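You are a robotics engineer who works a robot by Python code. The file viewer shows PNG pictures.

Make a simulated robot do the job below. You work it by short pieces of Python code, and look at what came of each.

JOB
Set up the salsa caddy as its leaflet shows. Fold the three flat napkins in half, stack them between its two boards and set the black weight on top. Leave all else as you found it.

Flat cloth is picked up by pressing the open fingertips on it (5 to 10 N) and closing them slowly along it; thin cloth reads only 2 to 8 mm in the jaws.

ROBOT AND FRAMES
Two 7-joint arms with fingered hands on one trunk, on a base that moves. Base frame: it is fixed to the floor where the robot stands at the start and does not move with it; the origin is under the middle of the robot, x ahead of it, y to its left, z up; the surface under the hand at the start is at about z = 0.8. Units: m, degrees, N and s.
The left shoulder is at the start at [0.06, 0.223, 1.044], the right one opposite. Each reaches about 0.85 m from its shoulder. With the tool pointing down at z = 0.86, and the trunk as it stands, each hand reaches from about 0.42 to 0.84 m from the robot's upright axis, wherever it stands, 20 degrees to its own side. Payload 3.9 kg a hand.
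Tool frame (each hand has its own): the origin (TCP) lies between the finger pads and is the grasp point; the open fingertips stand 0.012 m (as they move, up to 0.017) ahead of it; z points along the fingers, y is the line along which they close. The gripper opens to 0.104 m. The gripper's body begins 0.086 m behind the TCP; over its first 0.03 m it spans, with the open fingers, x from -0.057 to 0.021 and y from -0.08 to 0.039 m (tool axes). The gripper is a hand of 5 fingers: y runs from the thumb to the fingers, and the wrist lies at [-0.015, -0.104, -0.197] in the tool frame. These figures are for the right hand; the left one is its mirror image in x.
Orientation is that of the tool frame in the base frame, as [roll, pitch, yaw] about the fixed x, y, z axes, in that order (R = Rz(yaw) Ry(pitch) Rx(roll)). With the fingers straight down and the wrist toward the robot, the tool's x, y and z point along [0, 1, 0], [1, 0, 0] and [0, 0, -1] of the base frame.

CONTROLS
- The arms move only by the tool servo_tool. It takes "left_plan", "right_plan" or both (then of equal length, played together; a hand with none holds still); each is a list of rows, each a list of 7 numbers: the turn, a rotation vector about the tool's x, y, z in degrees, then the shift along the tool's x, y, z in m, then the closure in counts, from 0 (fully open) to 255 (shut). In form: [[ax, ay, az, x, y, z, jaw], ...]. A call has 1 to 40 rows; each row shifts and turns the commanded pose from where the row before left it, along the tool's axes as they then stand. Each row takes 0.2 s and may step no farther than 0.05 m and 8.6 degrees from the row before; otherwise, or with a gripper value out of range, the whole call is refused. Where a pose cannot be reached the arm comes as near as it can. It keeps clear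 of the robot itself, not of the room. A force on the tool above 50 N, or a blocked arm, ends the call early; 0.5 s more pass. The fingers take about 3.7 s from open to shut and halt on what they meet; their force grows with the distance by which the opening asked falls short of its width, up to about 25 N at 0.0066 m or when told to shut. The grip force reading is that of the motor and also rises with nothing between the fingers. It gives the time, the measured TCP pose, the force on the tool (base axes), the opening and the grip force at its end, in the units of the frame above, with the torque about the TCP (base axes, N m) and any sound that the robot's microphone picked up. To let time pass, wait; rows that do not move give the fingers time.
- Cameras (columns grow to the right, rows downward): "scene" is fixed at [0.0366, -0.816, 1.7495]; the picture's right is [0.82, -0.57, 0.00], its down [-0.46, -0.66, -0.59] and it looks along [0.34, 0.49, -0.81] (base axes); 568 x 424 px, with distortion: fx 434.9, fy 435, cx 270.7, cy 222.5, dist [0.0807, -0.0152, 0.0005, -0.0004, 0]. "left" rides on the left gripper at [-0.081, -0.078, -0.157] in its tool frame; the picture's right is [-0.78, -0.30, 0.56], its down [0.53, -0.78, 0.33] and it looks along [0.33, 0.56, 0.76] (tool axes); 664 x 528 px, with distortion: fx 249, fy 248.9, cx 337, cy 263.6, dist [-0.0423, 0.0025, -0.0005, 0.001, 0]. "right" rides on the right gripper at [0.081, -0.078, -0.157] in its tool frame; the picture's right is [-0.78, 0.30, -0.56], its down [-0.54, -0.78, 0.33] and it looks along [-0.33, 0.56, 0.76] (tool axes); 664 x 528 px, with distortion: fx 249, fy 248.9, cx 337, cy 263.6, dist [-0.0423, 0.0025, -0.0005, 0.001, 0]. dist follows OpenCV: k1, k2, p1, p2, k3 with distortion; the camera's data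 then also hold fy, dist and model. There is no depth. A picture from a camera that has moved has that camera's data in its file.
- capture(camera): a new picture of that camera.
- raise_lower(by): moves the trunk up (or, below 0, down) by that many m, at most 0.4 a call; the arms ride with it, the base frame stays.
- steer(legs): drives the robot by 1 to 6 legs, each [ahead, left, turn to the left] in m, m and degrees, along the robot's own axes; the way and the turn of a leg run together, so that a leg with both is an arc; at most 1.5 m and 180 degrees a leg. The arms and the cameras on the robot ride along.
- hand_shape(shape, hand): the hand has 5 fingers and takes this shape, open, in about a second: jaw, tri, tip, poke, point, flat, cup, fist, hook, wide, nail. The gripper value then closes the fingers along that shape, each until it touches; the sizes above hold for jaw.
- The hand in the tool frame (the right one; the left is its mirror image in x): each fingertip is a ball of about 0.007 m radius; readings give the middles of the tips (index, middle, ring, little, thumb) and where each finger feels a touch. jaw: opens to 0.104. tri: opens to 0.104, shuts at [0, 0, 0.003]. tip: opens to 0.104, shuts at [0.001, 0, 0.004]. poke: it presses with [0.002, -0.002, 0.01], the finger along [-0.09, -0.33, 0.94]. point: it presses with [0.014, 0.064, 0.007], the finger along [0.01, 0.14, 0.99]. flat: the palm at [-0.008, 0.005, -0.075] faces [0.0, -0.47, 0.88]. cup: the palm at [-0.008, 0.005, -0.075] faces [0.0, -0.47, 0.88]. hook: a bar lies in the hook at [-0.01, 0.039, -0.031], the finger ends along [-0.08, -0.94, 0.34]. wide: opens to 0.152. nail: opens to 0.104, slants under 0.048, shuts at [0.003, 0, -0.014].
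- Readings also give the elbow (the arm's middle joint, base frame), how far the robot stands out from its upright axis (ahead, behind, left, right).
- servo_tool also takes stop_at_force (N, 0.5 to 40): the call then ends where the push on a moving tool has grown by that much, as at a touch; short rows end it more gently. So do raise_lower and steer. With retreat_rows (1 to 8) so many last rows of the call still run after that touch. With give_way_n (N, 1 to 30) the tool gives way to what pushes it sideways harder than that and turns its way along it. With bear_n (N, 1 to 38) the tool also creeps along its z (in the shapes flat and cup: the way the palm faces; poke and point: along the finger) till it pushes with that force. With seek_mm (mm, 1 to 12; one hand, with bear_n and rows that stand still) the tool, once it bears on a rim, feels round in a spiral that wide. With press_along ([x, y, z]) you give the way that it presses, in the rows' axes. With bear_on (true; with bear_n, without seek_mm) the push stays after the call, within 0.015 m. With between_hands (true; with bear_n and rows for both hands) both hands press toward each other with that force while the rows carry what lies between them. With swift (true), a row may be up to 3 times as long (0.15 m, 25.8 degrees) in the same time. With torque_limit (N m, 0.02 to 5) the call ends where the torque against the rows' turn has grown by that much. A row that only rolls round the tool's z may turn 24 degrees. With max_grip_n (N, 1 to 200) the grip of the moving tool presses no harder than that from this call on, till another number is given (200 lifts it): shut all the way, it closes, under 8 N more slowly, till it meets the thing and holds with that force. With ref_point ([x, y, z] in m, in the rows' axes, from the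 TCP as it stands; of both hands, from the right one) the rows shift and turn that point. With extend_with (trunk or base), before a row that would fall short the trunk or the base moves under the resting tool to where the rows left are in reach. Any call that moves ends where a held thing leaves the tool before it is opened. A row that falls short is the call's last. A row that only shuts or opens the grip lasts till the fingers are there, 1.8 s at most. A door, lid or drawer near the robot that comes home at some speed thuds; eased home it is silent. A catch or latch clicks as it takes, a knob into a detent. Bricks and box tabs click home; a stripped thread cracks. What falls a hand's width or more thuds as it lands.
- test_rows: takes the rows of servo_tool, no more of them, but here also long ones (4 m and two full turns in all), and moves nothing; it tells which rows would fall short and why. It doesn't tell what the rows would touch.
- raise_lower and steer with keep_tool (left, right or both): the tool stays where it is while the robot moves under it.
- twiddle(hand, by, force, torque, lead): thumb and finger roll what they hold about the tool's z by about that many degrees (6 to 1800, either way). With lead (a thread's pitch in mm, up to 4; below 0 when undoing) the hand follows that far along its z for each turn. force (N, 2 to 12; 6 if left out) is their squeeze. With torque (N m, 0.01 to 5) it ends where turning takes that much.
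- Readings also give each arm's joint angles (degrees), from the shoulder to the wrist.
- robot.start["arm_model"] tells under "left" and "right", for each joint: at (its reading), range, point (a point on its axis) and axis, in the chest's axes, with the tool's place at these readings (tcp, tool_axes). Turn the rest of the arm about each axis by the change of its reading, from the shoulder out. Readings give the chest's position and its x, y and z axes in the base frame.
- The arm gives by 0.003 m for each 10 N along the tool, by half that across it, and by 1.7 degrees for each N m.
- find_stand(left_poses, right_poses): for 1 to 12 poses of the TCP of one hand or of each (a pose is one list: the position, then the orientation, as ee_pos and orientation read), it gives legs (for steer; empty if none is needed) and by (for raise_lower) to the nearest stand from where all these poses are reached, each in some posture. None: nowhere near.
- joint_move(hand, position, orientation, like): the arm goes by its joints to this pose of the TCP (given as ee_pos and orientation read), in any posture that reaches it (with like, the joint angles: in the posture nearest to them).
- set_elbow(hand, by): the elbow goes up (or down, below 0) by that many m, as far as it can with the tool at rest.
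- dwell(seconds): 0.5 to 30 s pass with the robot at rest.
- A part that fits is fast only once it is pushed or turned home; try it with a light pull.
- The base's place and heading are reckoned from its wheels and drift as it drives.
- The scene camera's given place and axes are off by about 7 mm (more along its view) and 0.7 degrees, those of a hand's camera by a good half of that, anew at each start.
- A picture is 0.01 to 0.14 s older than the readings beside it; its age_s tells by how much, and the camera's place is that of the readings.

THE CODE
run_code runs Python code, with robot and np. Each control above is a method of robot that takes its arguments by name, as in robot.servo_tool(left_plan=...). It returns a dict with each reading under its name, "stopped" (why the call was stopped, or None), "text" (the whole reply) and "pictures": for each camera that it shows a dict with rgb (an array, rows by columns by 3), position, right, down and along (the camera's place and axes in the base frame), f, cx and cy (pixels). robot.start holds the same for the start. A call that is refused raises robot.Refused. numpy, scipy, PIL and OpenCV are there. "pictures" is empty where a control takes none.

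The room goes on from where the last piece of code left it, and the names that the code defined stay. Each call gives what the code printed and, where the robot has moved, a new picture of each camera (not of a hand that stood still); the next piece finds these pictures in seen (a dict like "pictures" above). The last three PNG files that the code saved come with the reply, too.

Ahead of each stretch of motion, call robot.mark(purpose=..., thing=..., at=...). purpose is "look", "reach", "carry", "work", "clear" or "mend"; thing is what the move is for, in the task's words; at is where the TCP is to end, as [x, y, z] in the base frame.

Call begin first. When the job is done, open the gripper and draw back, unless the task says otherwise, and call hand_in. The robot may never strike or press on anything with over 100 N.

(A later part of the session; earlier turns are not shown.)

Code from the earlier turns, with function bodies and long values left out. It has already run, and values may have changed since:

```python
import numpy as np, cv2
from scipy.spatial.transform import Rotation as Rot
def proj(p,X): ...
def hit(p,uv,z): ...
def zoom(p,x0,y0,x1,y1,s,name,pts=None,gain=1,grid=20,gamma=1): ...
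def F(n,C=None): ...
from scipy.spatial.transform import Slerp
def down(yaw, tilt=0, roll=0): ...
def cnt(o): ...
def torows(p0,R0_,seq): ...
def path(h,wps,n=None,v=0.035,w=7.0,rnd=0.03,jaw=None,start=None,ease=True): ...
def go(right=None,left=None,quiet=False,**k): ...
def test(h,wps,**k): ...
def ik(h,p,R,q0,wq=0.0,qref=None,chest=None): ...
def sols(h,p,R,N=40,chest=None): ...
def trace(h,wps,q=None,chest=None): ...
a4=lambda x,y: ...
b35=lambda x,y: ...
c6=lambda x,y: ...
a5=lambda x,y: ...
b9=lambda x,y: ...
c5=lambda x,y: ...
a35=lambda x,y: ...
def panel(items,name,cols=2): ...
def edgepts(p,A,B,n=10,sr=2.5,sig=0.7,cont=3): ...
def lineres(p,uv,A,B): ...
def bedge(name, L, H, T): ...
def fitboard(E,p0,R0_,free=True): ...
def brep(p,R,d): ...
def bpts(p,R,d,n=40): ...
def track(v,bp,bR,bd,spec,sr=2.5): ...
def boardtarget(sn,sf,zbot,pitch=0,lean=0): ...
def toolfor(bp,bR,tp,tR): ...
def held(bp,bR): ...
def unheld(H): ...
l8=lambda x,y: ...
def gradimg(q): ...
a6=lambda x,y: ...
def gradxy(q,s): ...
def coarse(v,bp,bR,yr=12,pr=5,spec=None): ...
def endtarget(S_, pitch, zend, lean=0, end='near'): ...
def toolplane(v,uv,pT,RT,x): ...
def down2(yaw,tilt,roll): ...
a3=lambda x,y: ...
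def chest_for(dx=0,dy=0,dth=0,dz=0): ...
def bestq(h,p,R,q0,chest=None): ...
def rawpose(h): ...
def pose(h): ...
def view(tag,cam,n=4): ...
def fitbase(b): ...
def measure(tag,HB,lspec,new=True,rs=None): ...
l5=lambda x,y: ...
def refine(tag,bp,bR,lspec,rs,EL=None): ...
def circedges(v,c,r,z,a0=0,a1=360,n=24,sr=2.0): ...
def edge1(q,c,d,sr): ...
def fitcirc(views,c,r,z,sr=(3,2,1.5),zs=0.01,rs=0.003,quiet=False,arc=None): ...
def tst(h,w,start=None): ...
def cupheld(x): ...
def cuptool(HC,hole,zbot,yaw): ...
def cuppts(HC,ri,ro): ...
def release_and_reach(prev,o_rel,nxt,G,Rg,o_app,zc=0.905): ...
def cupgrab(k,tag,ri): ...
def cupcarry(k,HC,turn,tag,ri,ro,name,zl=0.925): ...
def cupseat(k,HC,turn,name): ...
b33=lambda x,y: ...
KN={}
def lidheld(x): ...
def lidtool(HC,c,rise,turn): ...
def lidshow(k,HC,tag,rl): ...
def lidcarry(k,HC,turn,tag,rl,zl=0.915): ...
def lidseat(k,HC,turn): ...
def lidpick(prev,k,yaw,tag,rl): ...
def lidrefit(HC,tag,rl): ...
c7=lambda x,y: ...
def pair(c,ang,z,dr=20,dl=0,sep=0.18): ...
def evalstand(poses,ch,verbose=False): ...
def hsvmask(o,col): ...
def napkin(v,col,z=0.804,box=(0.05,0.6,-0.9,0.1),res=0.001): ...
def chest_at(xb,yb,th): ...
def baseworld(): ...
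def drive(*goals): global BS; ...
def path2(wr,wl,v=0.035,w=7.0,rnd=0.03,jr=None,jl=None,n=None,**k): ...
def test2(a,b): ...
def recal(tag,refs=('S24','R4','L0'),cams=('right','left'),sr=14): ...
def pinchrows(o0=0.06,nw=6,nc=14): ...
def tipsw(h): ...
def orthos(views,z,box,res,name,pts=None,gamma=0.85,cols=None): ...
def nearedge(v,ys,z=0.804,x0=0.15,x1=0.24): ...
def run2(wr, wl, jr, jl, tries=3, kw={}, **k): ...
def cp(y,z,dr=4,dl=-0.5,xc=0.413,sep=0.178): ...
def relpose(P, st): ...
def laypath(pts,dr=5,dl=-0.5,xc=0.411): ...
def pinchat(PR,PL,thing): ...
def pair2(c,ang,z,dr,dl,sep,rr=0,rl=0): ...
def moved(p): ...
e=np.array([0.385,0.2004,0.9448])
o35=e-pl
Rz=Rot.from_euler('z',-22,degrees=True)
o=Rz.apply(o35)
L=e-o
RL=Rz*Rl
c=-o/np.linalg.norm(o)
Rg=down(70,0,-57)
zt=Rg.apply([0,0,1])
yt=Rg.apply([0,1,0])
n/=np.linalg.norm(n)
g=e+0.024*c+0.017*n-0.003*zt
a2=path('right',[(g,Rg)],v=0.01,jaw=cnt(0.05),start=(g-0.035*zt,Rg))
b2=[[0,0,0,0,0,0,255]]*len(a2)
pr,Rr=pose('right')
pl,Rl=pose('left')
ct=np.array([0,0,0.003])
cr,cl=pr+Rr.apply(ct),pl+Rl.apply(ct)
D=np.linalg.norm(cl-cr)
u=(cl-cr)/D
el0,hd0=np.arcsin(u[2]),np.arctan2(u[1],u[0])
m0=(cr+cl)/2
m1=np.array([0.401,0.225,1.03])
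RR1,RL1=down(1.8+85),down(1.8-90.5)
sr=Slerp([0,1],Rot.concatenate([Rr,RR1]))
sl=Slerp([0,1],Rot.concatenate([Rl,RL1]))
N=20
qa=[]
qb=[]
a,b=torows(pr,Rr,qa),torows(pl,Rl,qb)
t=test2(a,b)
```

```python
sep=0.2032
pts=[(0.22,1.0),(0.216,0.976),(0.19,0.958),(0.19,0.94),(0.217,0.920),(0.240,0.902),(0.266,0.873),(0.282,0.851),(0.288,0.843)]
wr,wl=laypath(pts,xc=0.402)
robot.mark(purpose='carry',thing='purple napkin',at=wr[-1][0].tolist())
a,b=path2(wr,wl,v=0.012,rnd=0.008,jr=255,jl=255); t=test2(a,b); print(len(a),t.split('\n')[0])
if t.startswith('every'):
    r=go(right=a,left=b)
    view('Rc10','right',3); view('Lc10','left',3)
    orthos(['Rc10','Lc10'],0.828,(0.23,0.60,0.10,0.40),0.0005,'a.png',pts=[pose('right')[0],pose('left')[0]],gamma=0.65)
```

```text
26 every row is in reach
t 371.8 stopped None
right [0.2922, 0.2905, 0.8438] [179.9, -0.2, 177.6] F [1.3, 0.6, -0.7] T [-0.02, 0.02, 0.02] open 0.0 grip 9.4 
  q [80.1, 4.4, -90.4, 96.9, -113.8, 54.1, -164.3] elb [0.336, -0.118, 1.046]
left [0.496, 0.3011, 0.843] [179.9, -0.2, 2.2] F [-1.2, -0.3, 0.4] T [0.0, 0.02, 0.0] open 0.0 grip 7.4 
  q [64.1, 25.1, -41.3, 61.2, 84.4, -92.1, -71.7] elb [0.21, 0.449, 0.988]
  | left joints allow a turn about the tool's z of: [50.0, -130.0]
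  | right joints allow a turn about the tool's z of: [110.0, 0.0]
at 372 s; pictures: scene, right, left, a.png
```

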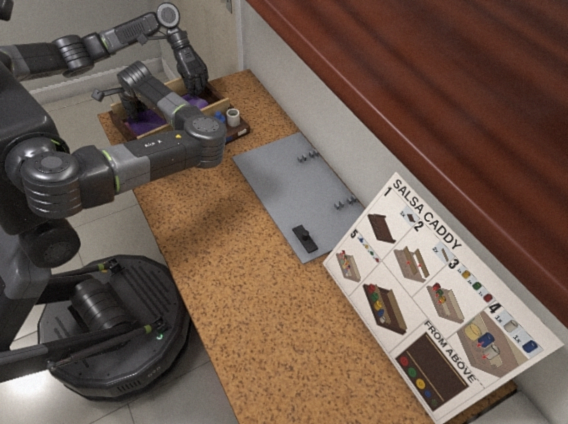

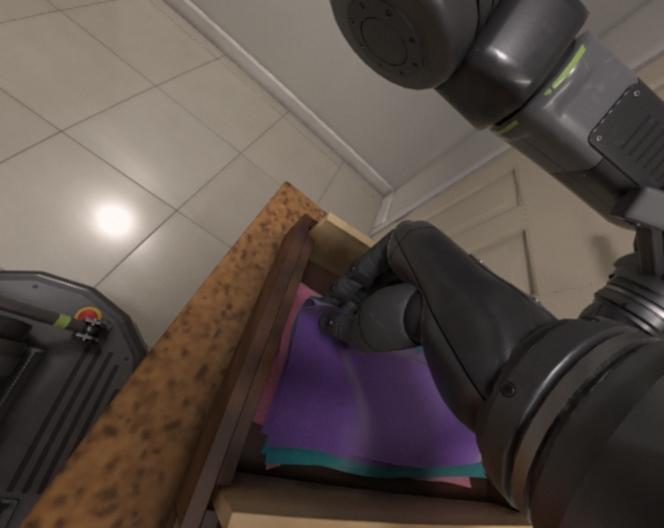

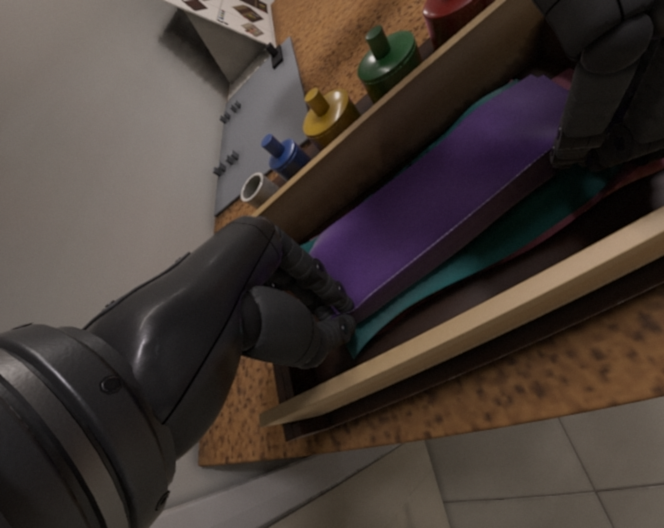

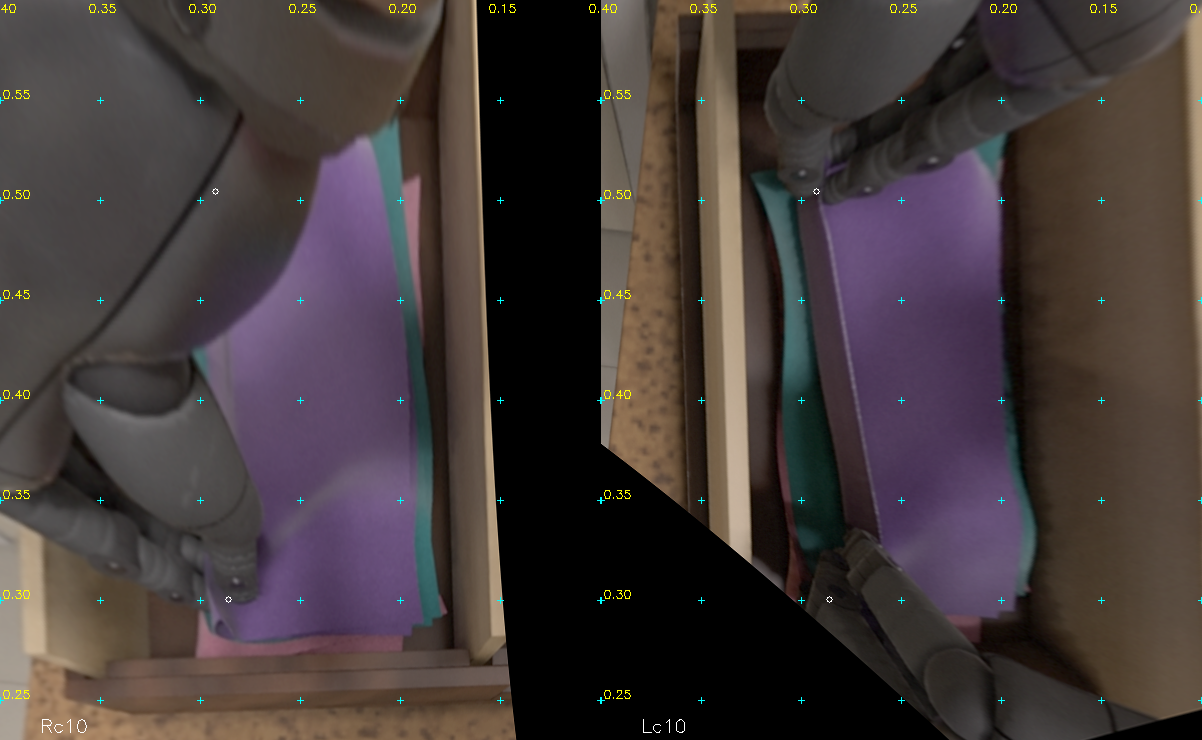

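```python
pr,Rr=pose('right'); pl,Rl=pose('left')
robot.mark(purpose='clear',thing='purple napkin',at=(pr+[0,-0.005,0.085]).tolist())
j=cnt(0.022); pre=[[0,0,0,0,0,0,j]]
a,b=path2([(pr+[0,0.001,0.04],Rr),(pr+[0.002,-0.012,0.085],Rr)],[(pl+[0,0.001,0.04],Rl),(pl+[0.002,-0.005,0.085],Rl)],v=0.016,jr=j,jl=j)
r=go(right=pre+a,left=pre+b)
view('Rc11','right',4); view('Lc11','left',4)
orthos(['Rc11','Lc11'],0.83,(0.23,0.60,0.10,0.40),0.0005,'a.png',gamma=0.65)
```

```text
t 374.8 stopped None
right [0.2943, 0.278, 0.9289] [179.9, -0.2, 177.5] F [-0.1, 0.4, -0.8] T [0.0, 0.01, -0.01] open 0.022 grip 0.1 
  q [88.3, 6.3, -83.7, 101.2, -104.9, 60.7, -163.4] elb [0.346, -0.127, 1.094]
left [0.4987, 0.2953, 0.9282] [-179.9, 0.2, 2.2] F [0.0, -0.5, 0.2] T [0.05, -0.01, 0.0] open 0.0214 grip 0.0 
  q [72.3, 25.0, -41.3, 62.9, 87.6, -98.3, -64.4] elb [0.227, 0.451, 1.027]
  | left joints allow a turn about the tool's z of: [40.0, -240.0]
  | right joints allow a turn about the tool's z of: [120.0, 0.0]
at 375 s; pictures: scene, right, left, a.png
```

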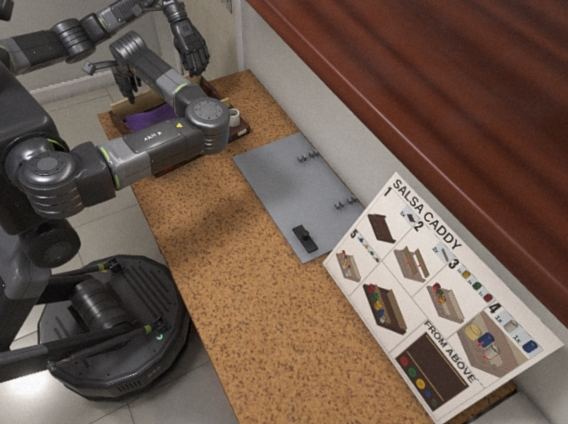

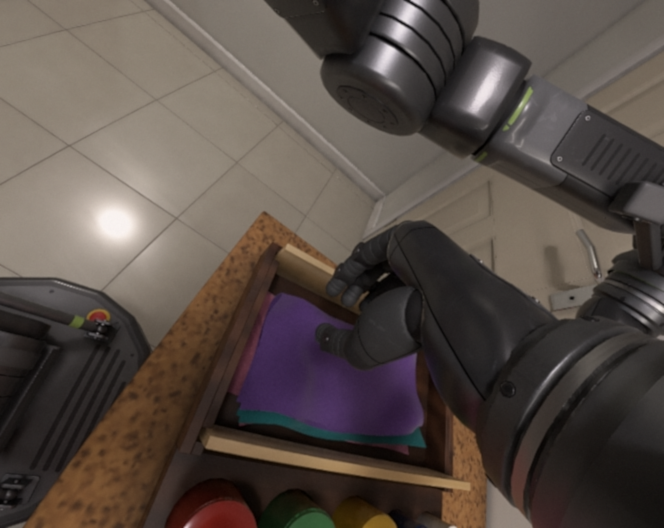

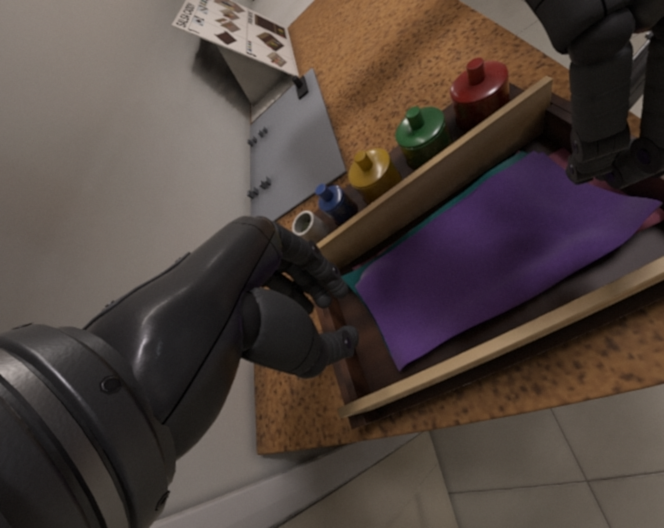

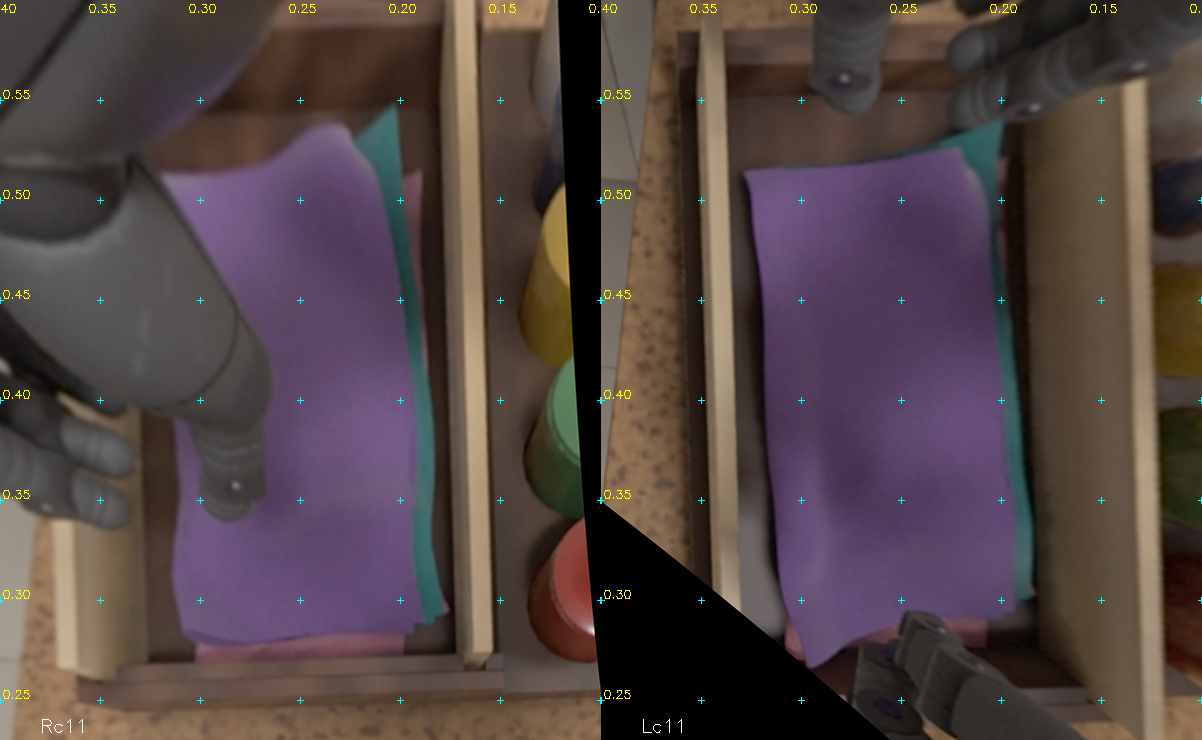

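```python
print(KN['weight'],robot.start['left_ee_pos'],robot.start['left_orientation'],robot.start['right_ee_pos'])
K=np.array([0.4787,-0.3494,0.8417]); Rw=down(18)
gW=K-Rw.apply([-0.002,0.0018,0])+[0,0,-0.008]
pr,Rr=pose('right'); pl,Rl=pose('left')
wr=[(np.array([0.36,0.10,0.965]),down(62)),(np.array([0.455,-0.25,0.94]),down(24)),(gW+[0,0,0.05],Rw)]
wl=[(np.array([0.47,0.31,0.98]),down(-80)),(np.array([0.40,0.42,1.0]),down(-35))]
a,b=path2(wr,wl,v=0.04,w=7,rnd=0.04,jr=cnt(0.036),jl=0)
t=test2(a,b); print(len(a),t.split('\n')[0][:300])
robot.mark(purpose='reach',thing='black weight',at=gW.tolist())
if t.startswith('every'):
    r=go(right=a,left=b)
    view('Rw1','right',4); view('Sw1','scene',4)
    th=np.linspace(0,2*np.pi,16,endpoint=False); ring=K+0.0087*np.c_[np.cos(th),np.sin(th),0*th]
    uv=proj(F('Rw1'),K); print(uv)
    zoom(F('Rw1'),int(uv[0])-70,int(uv[1])-60,int(uv[0])+70,int(uv[1])+60,7,'a.png',pts=ring,gamma=0.55)
```

```text
[ 0.4787 -0.3494  0.0087  0.8417] [0.3745, 0.4741, 0.9359] [-179.8, 0.0, 89.9] [0.5174, 0.0652, 0.9314]
21 right hand would fall short: row 19, 20, 21 (row 19: joint 3, 7 at its end (1 is at the shoulder); short by 0.011 m and 0.0 degrees; another posture of the arm reaches the last pose; with extend_with the robot looks for a place from which the rows are in reach)
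at 375 s; pictures: scene
```

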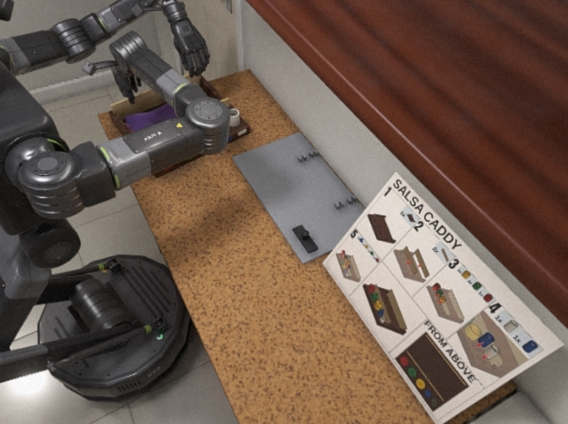

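```python
for yw,y1,y2 in ((8,45,8),(4,40,4),(10,30,5),(0,35,0)):
    Rw=down(yw); gW=K-Rw.apply([-0.002,0.0018,0])+[0,0,-0.008]
    wr=[(np.array([0.37,0.12,0.965]),down(y1)),(np.array([0.455,-0.24,0.94]),down(y2)),(gW+[0,0,0.05],Rw),(gW,Rw)]
    a=path('right',wr,v=0.04,w=7,rnd=0.04,jaw=cnt(0.036))
    print(yw,y1,y2,len(a),robot.test_rows(right_plan=a)['text'].split('\n')[0][:260])
```

```text
8 45 8 25 every row is in reach
4 40 4 25 every row is in reach
10 30 5 27 every row is in reach
0 35 0 26 every row is in reach
at 375 s; pictures: scene
```

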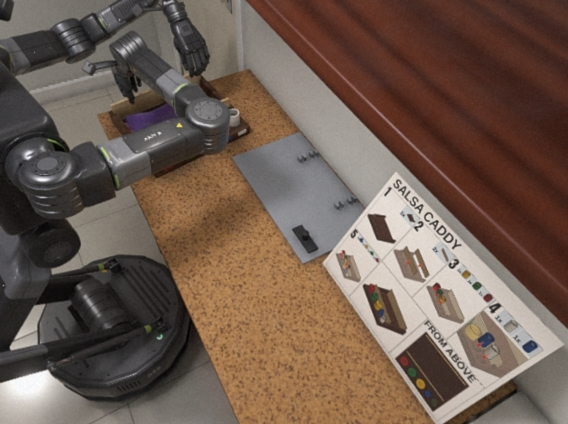

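```python
Rw=down(8); gW=K-Rw.apply([-0.002,0.0018,0])+[0,0,-0.008]
wr=[(np.array([0.37,0.12,0.965]),down(45)),(np.array([0.455,-0.24,0.94]),down(9)),(gW+[0,0,0.045],Rw)]
wl=[(np.array([0.47,0.31,0.98]),down(-80)),(np.array([0.40,0.42,1.0]),down(-35))]
a,b=path2(wr,wl,v=0.04,w=7,rnd=0.04,jr=cnt(0.036),jl=0)
t=test2(a,b); print(len(a),t.split('\n')[0][:300])
robot.mark(purpose='reach',thing='black weight',at=gW.tolist())
if t.startswith('every'):
    r=go(right=a,left=b)
    view('Rw1','right',4); view('Sw1','scene',4)
    th=np.linspace(0,2*np.pi,16,endpoint=False); ring=K+0.0087*np.c_[np.cos(th),np.sin(th),0*th]
    uv=proj(F('Rw1'),K); print(uv)
    zoom(F('Rw1'),int(uv[0])-70,int(uv[1])-60,int(uv[0])+70,int(uv[1])+60,7,'a.png',pts=ring,gamma=0.55)
```

```text
23 every row is in reach
t 380.5 stopped None
right [0.4825, -0.3382, 0.8777] [179.8, 0.0, 99.1] F [-0.1, 0.6, -0.5] T [-0.06, -0.05, -0.05] open 0.0347 grip 0.0 
  q [75.3, 87.2, -79.2, 103.6, -105.4, 46.4, -159.2] elb [0.099, -0.474, 1.119]
left [0.3896, 0.4274, 0.9991] [179.8, -0.4, 56.2] F [0.0, -0.3, 0.2] T [0.02, 0.0, 0.02] open 0.0958 grip 0.1 
  q [55.9, 59.7, -24.7, 105.6, 83.8, -86.7, -8.6] elb [0.069, 0.583, 1.033]
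  | left joints allow a turn about the tool's z of: [160.0, -190.0]
  | right joints allow a turn about the tool's z of: [340.0, 0.0]
[313.8472 320.5011]
at 385 s; pictures: scene, right, left, a.png
```

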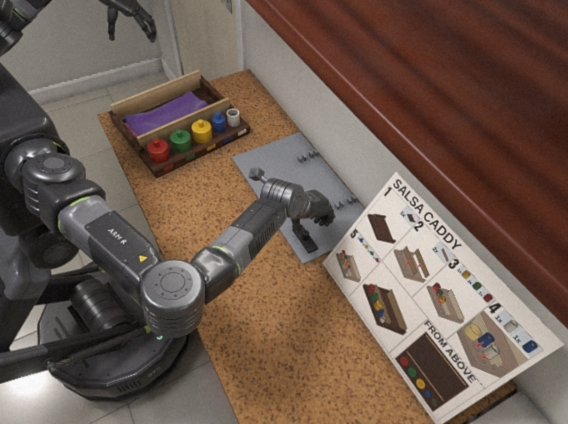

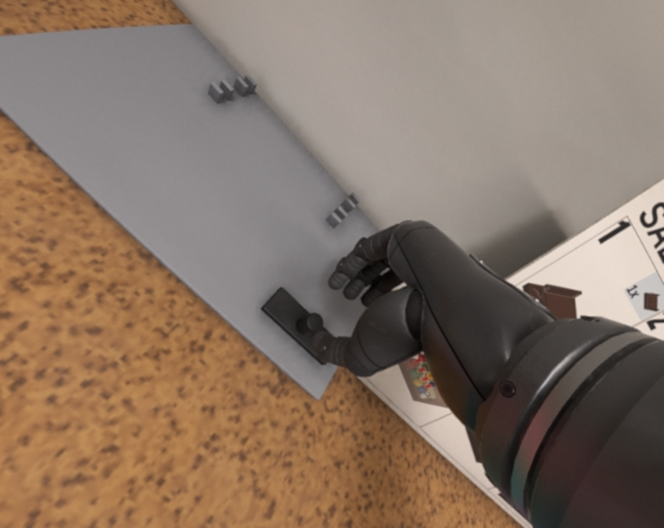

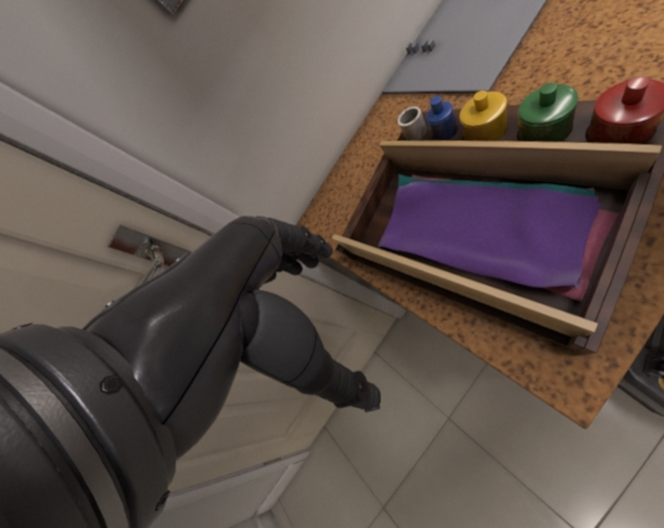

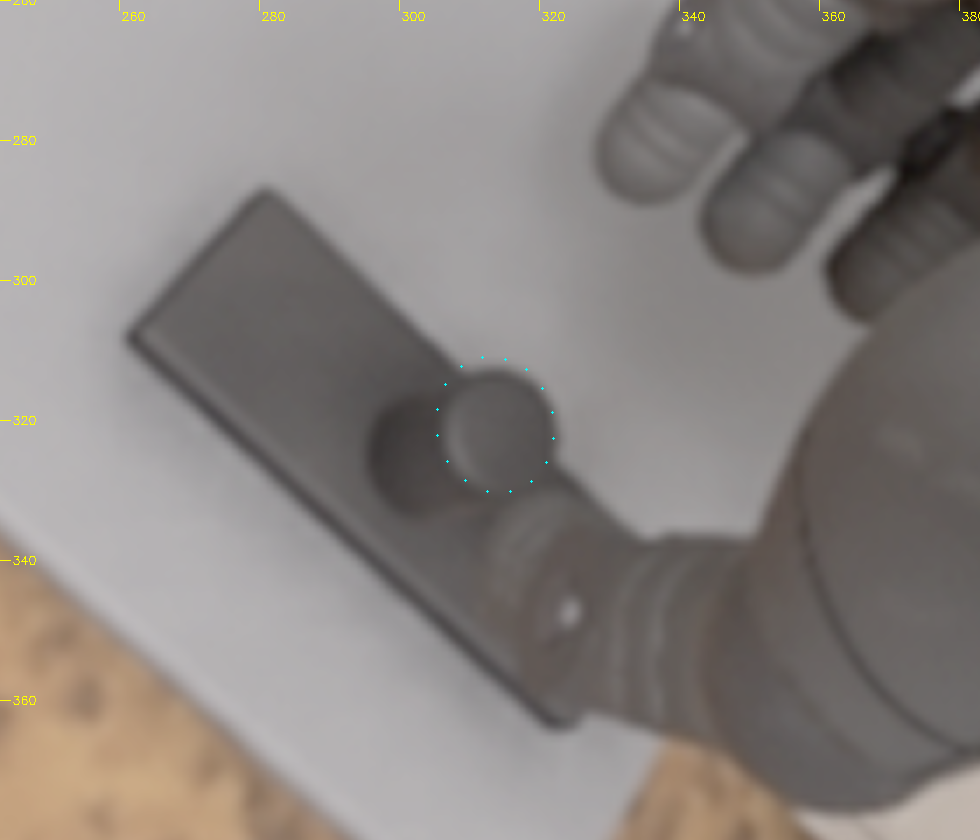

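```python
K2=hit(F('Rw1'),(314.2,321.5),0.8417); print(K2)
gW=K2-Rw.apply([-0.002,0.0018,0])+[0,0,-0.010]
robot.mark(purpose='reach',thing='black weight',at=gW.tolist())
rows=path('right',[(gW,Rw)],v=0.014,jaw=cnt(0.036))
r=go(right=rows,quiet=True); print(pose('right')[0],r['right_contact_force'])
r=go(right=[[0,0,0,0,0,0,255]]*2,max_grip_n=12)
robot.mark(purpose='carry',thing='black weight',at=[0.40,0.255,0.86])
p,R=pose('right')
r=go(right=path('right',[(p+[-0.003,0.006,0.05],R)],v=0.014,jaw=255))
view('Rw2','right',4); view('Lw2','left',4)
zoom(F('Rw2'),240,230,420,400,5.5,'a.png',gamma=0.55); zoom(F('Lw2'),330,110,664,370,3,'b.png',gamma=0.6)
```

```text
[ 0.4781 -0.3502  0.8417]
[ 0.4759 -0.3482  0.8321] [0.0, 0.6, -0.4]
t 389.4 stopped None
right [0.4797, -0.3402, 0.8315] [179.8, 0.0, 99.1] F [0.1, 0.6, -0.4] T [-0.07, -0.06, -0.04] open 0.0109 grip 8.5 
  q [70.3, 86.1, -82.1, 101.9, -109.5, 39.1, -156.6] elb [0.104, -0.472, 1.112]
  | right_touch: [[0.0026, 0.0077, 0.0032], [-0.0076, 0.008, 0.0037], -, -, [0.0001, -0.0084, 0.0032]]
  | right joints allow a turn about the tool's z of: [340.0, 0.0]
t 391.1 stopped None
right [0.4763, -0.335, 0.8819] [179.8, 0.0, 99.1] F [-0.1, 0.6, -2.6] T [-0.06, -0.05, -0.05] open 0.0096 grip 12.5 
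  q [73.9, 88.2, -77.4, 105.4, -106.0, 47.1, -158.0] elb [0.094, -0.475, 1.12]
  | right_touch: [[0.003, 0.0069, 0.0036], [-0.0081, 0.0078, 0.0033], -, -, [0.0001, -0.0073, 0.0034]]
  | right joints allow a turn about the tool's z of: [340.0, 0.0]
at 396 s; pictures: scene, right, a.png, b.png
```

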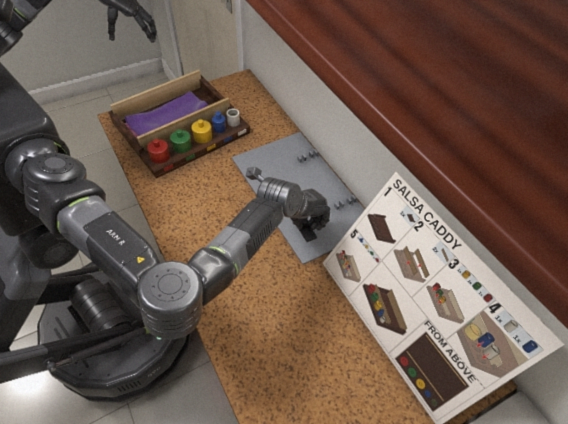

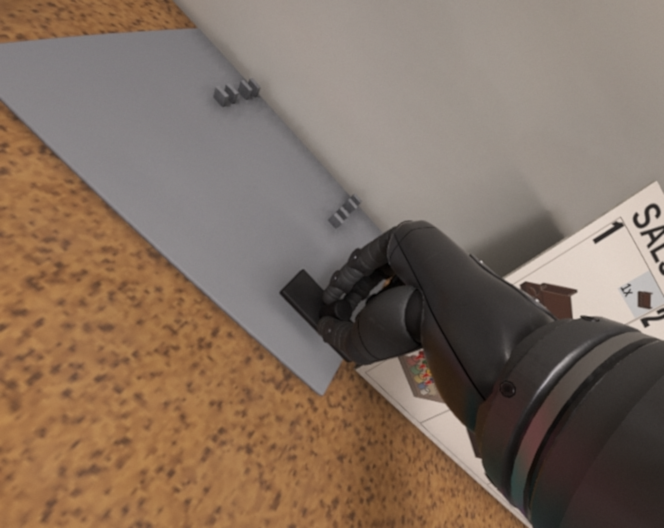

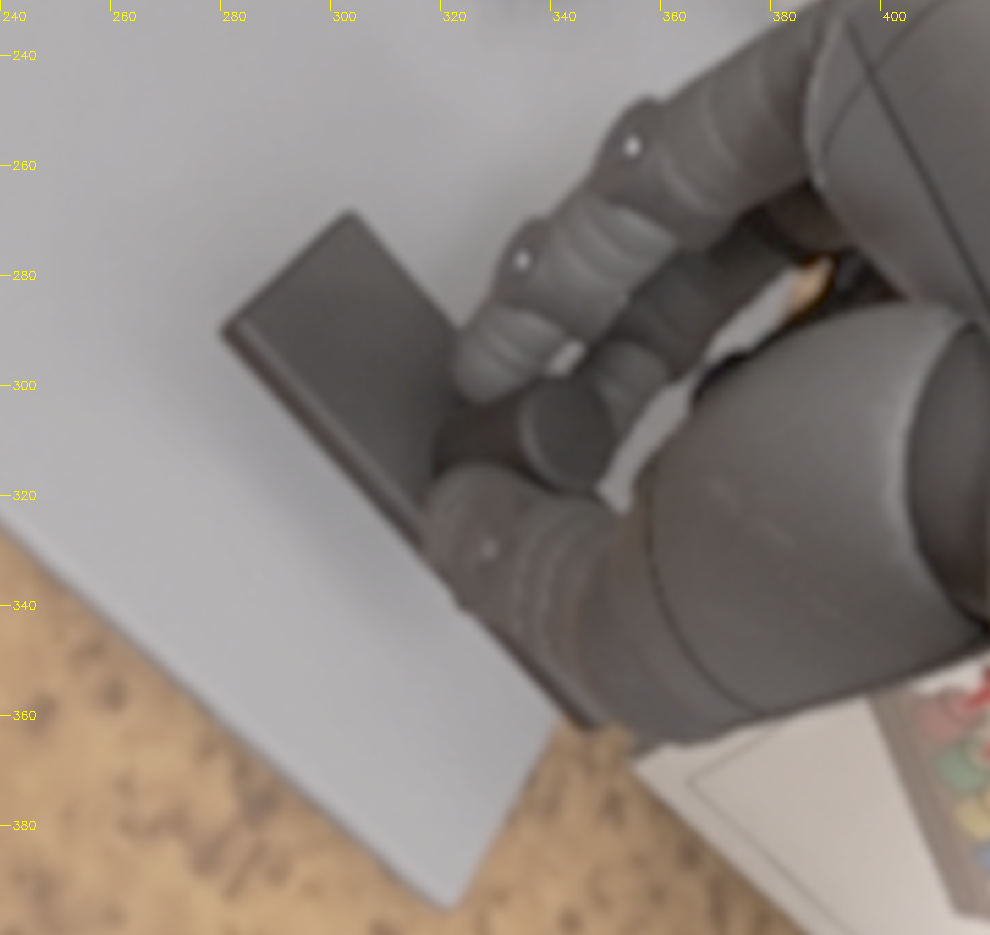

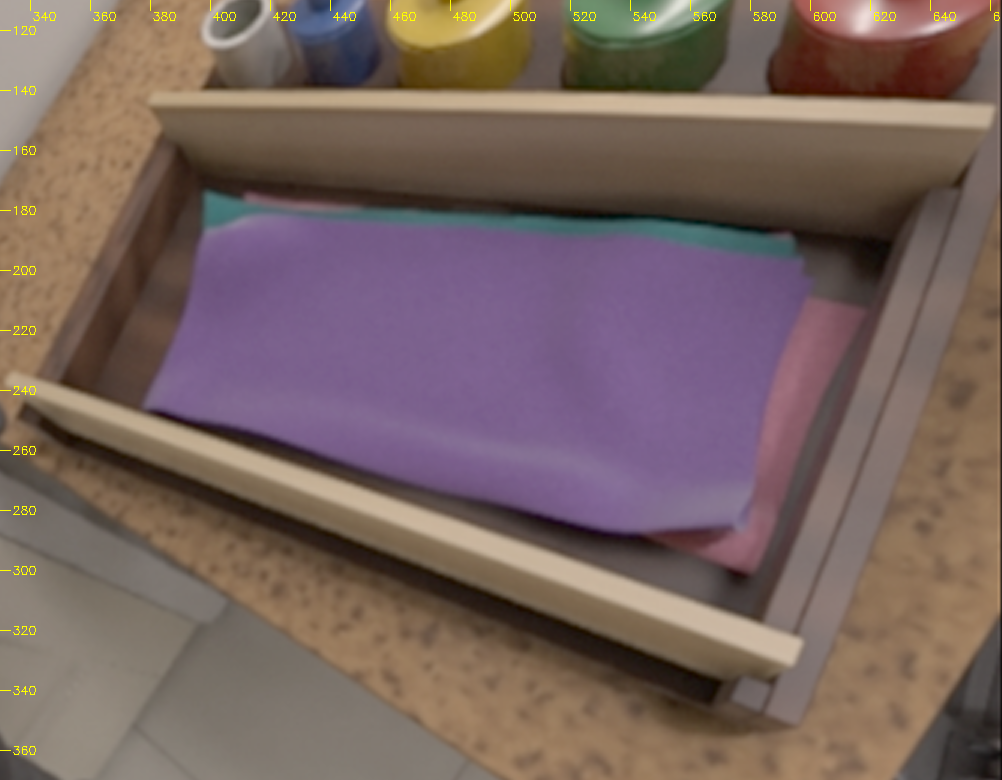

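```python
p,R=pose('right'); Rv=F('Rw2')
cs=[hit(Rv,uv,p[2]-0.0215) for uv in [(303.5,268),(281,290),(347,362.5)]]; print(np.round(cs,4))
ax=cs[1]-cs[2]; angp=np.degrees(np.arctan2(ax[1],ax[0])); cen=(cs[0]+cs[2])/2; print('long axis',angp,np.linalg.norm(ax),'centre in tool',R.inv().apply(cen-p))
yawP=8+(91.8-angp); Rp=down(yawP); ct_=R.inv().apply(cen-p)
C=np.array([0.402,0.254,0.0]); tp=C-Rp.apply(ct_); tp[2]=0.872; print(yawP,tp)
w=[(np.array([0.46,-0.25,0.945]),down(9)),(np.array([0.415,0.10,0.955]),down(yawP-2)),(np.r_[tp[:2],0.95],Rp),(tp,Rp)]
rows=path('right',w,v=0.032,w=6,rnd=0.03,jaw=255); t=robot.test_rows(right_plan=rows)['text']; print(len(rows),t.split('\n')[0][:300])
robot.mark(purpose='carry',thing='black weight',at=[tp[0],tp[1],0.852])
if t.startswith('every'):
    r=go(right=rows)
    view('Rw3','right',4); view('Lw3','left',4)
    zoom(F('Lw3'),330,110,664,370,3,'b.png',gamma=0.6); orthos(['Rw3','Lw3'],0.83,(0.23,0.60,0.10,0.40),0.0005,'a.png',gamma=0.65)
```

```text
[[ 0.4994 -0.308   0.8604]
 [ 0.4695 -0.3029  0.8604]
 [ 0.4539 -0.3856  0.8604]]
long axis 79.29793403971048 0.08418243376419218 centre in tool [-0.0042  0.0032  0.0215]
20.502065960289514 [0.3975 0.2568 0.872 ]
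27 every row is in reach
t 404.6 stopped None
right [0.3904, 0.2635, 0.8728] [-179.8, -0.4, 111.5] F [-0.1, 0.5, -2.2] T [-0.05, -0.02, -0.04] open 0.0084 grip 12.1 
  q [86.1, 0.2, -91.1, 93.9, -135.0, 83.2, -97.3] elb [0.34, -0.093, 1.0779]
  | right_touch: [[0.0034, 0.0071, 0.0035], [-0.0081, 0.0069, 0.0033], -, -, [0.0, -0.0079, 0.0036]]
  | right joints allow a turn about the tool's z of: [70.0, -50.0]
at 409 s; pictures: scene, right, b.png, a.png
```

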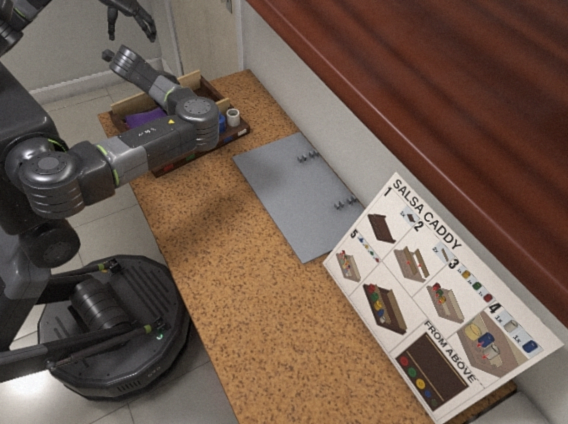

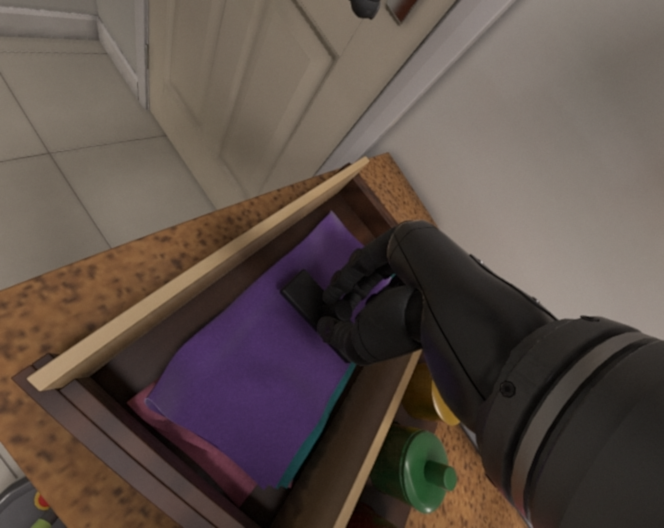

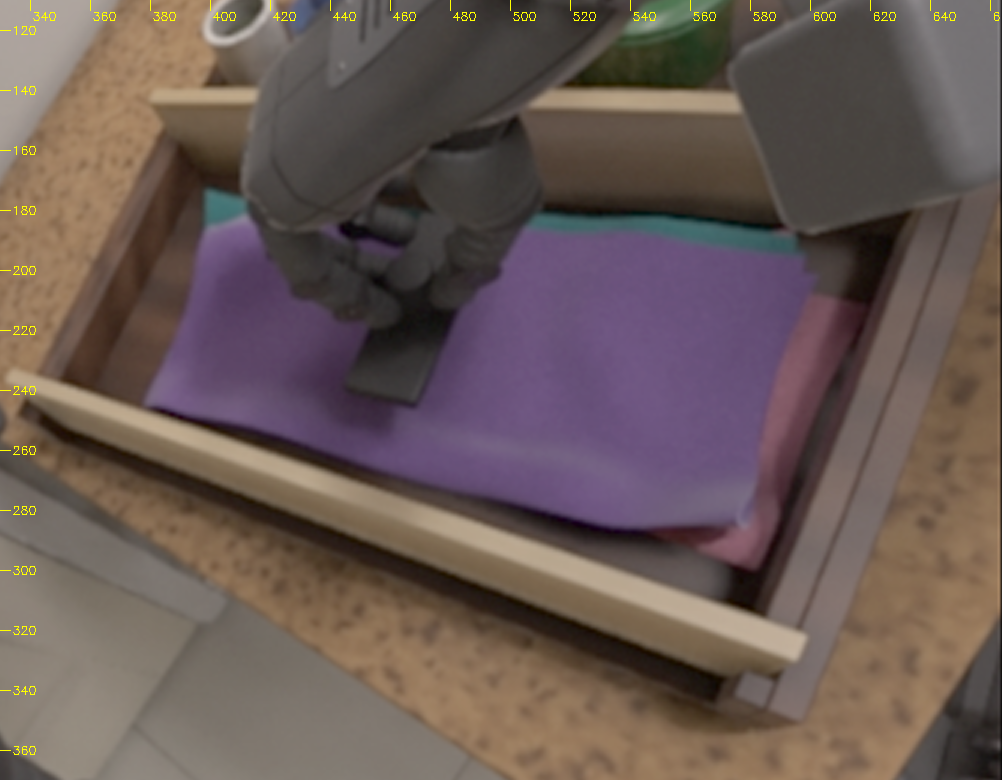

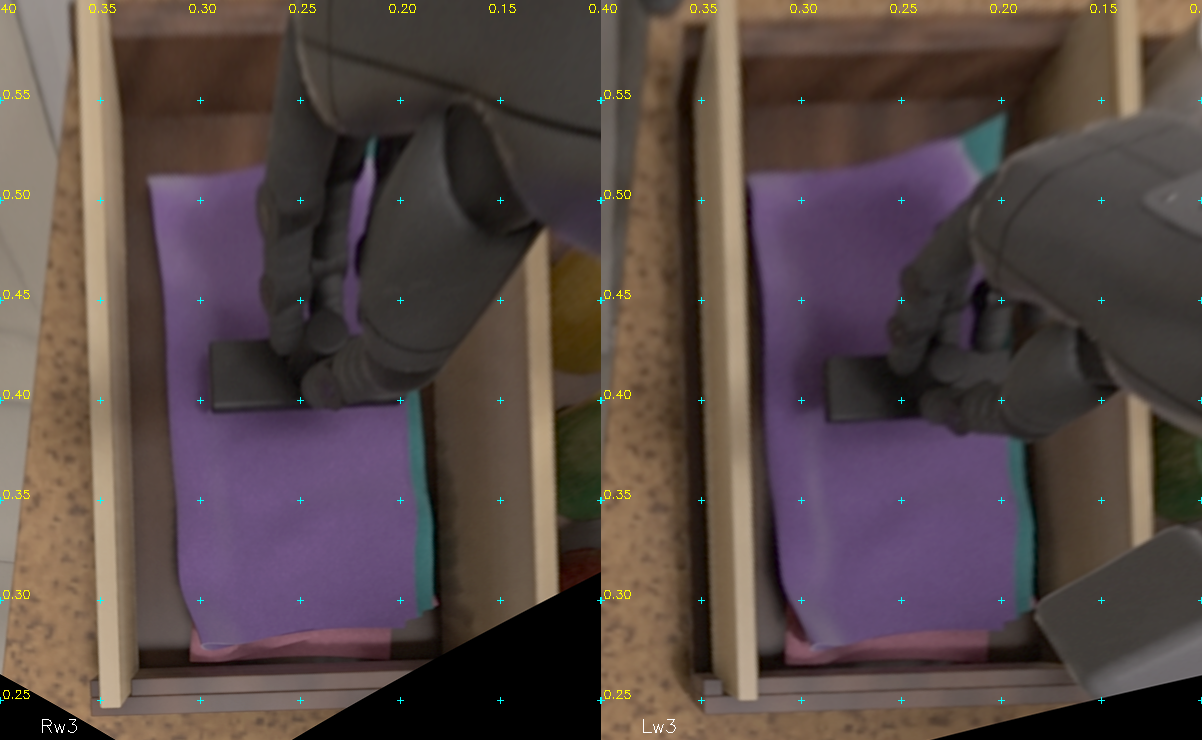

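```python
p,R=pose('right')
n=8; rows=[[0,0,0,0,0,(p[2]-0.842)/n,255]]*n
r=go(right=rows,stop_at_force=2.0); print(pose('right')[0])
view('Rw4','right',3); view('Lw4','left',4)
zoom(F('Lw4'),330,110,664,370,3,'b.png',gamma=0.6)
```

```text
t 413.2 stopped None
right [0.3902, 0.2638, 0.8426] [-179.7, -0.4, 111.5] F [0.1, 0.5, -2.3] T [-0.04, -0.01, -0.03] open 0.0102 grip 11.9 
  q [83.6, 0.0, -93.9, 92.6, -137.7, 80.6, -96.2] elb [0.337, -0.092, 1.063]
  | right_touch: [[0.0029, 0.007, 0.0036], [-0.0082, 0.0066, 0.0038], -, -, [0.0, -0.009, 0.0034]]
  | right joints allow a turn about the tool's z of: [70.0, -50.0]
[0.3976 0.2571 0.8426]
at 417 s; pictures: scene, right, b.png
```

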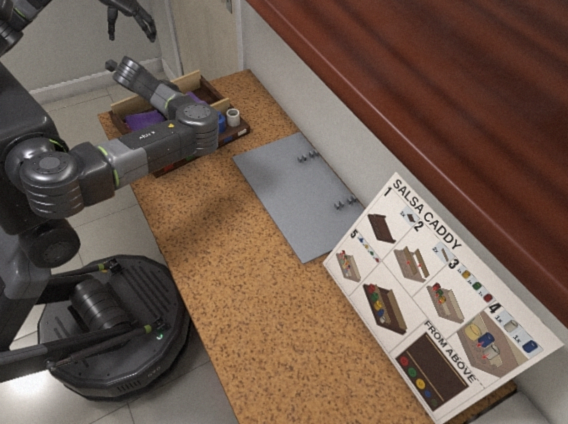

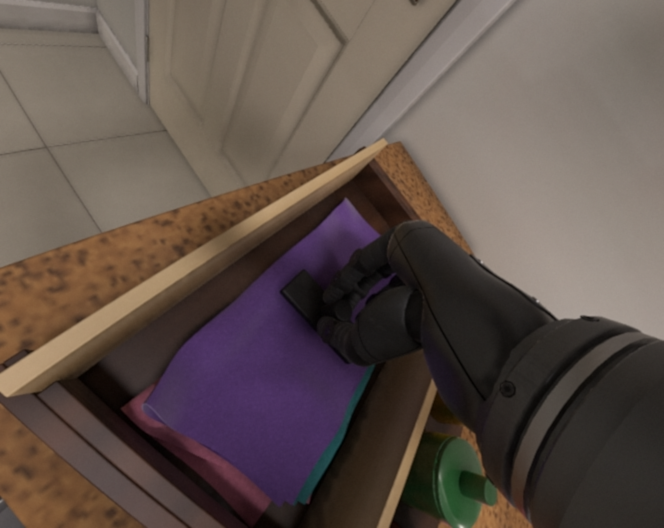

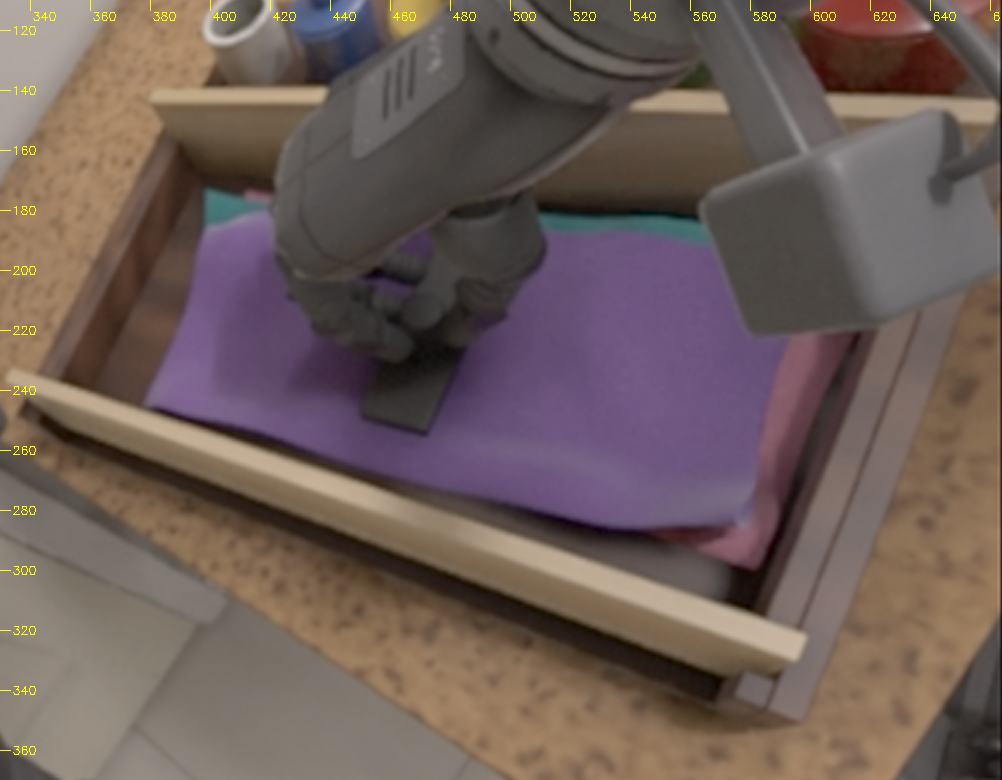

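```python
r=go(right=[[0,0,0,0,0,0.0012,255]]*5,stop_at_force=1.5); print(pose('right')[0])
```

```text
t 420.8 stopped stopped in row 5 (right hand): the force on the tool changed by as much as was asked; the commanded pose now lies on the row's line, as far along as the tool got
right [0.3901, 0.2637, 0.8393] [-179.8, -0.4, 111.5] F [-0.2, 0.4, -0.8] T [-0.04, -0.02, -0.03] open 0.0093 grip 11.8 
  q [83.4, -0.1, -94.2, 92.4, -138.0, 80.4, -96.0] elb [0.337, -0.092, 1.061]
  | right_touch: [[0.0029, 0.0068, 0.0041], [-0.0083, 0.0073, 0.0041], -, -, [0.0003, -0.0084, 0.0034]]
  | right joints allow a turn about the tool's z of: [70.0, -50.0]
  | stopped in row 5 (right hand): the force on the tool changed by as much as was asked; the commanded pose now lies on the row's line, as far along as the tool got
[0.3975 0.257  0.8393]
at 421 s; pictures: scene, right
```

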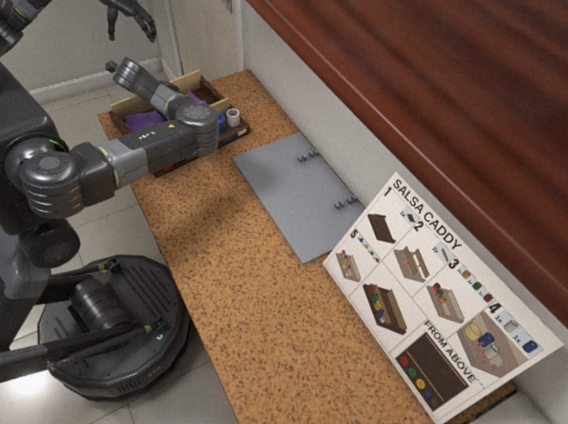

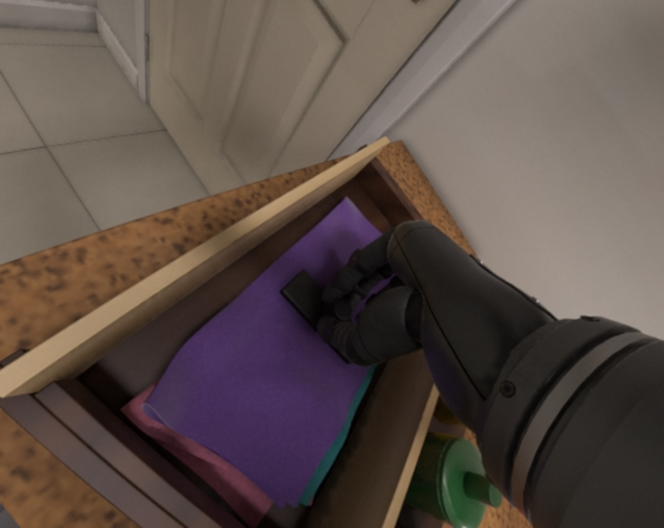

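```python
p,R=pose('right'); end=np.array([0.40,0.02,1.0])
robot.mark(purpose='clear',thing='black weight',at=end.tolist())
j=cnt(0.036)
up=path('right',[(p+[0,0,0.06],R),(p+[0,-0.04,0.125],R),(end,down(25))],v=0.025,rnd=0.025,jaw=j)
for i in range(5,len(up)): up[i][6]=0
r=go(right=[[0,0,0,0,0,0,j]]+up)
view('Rf','right',6); view('Lf','left',6); view('Sf','scene',6)
zoom(F('Lf'),330,60,664,370,3,'a.png',gamma=0.6); zoom(F('Sf'),95,55,265,190,6,'b.png',gamma=0.7); orthos(['Rf','Lf'],0.822,(0.23,0.60,0.04,0.40),0.0006,'c.png',gamma=0.65)
```

```text
t 427.0 stopped None
right [0.3977, 0.0273, 1.0013] [180.0, 0.1, 115.8] F [0.0, 0.7, -0.3] T [-0.07, -0.01, -0.04] open 0.0995 grip 0.1 
  q [95.7, 43.0, -75.8, 126.3, -114.0, 85.6, -115.9] elb [0.3, -0.328, 1.136]
  | right joints allow a turn about the tool's z of: [320.0, -40.0]
at 437 s; pictures: scene, right, a.png, b.png, c.png
```

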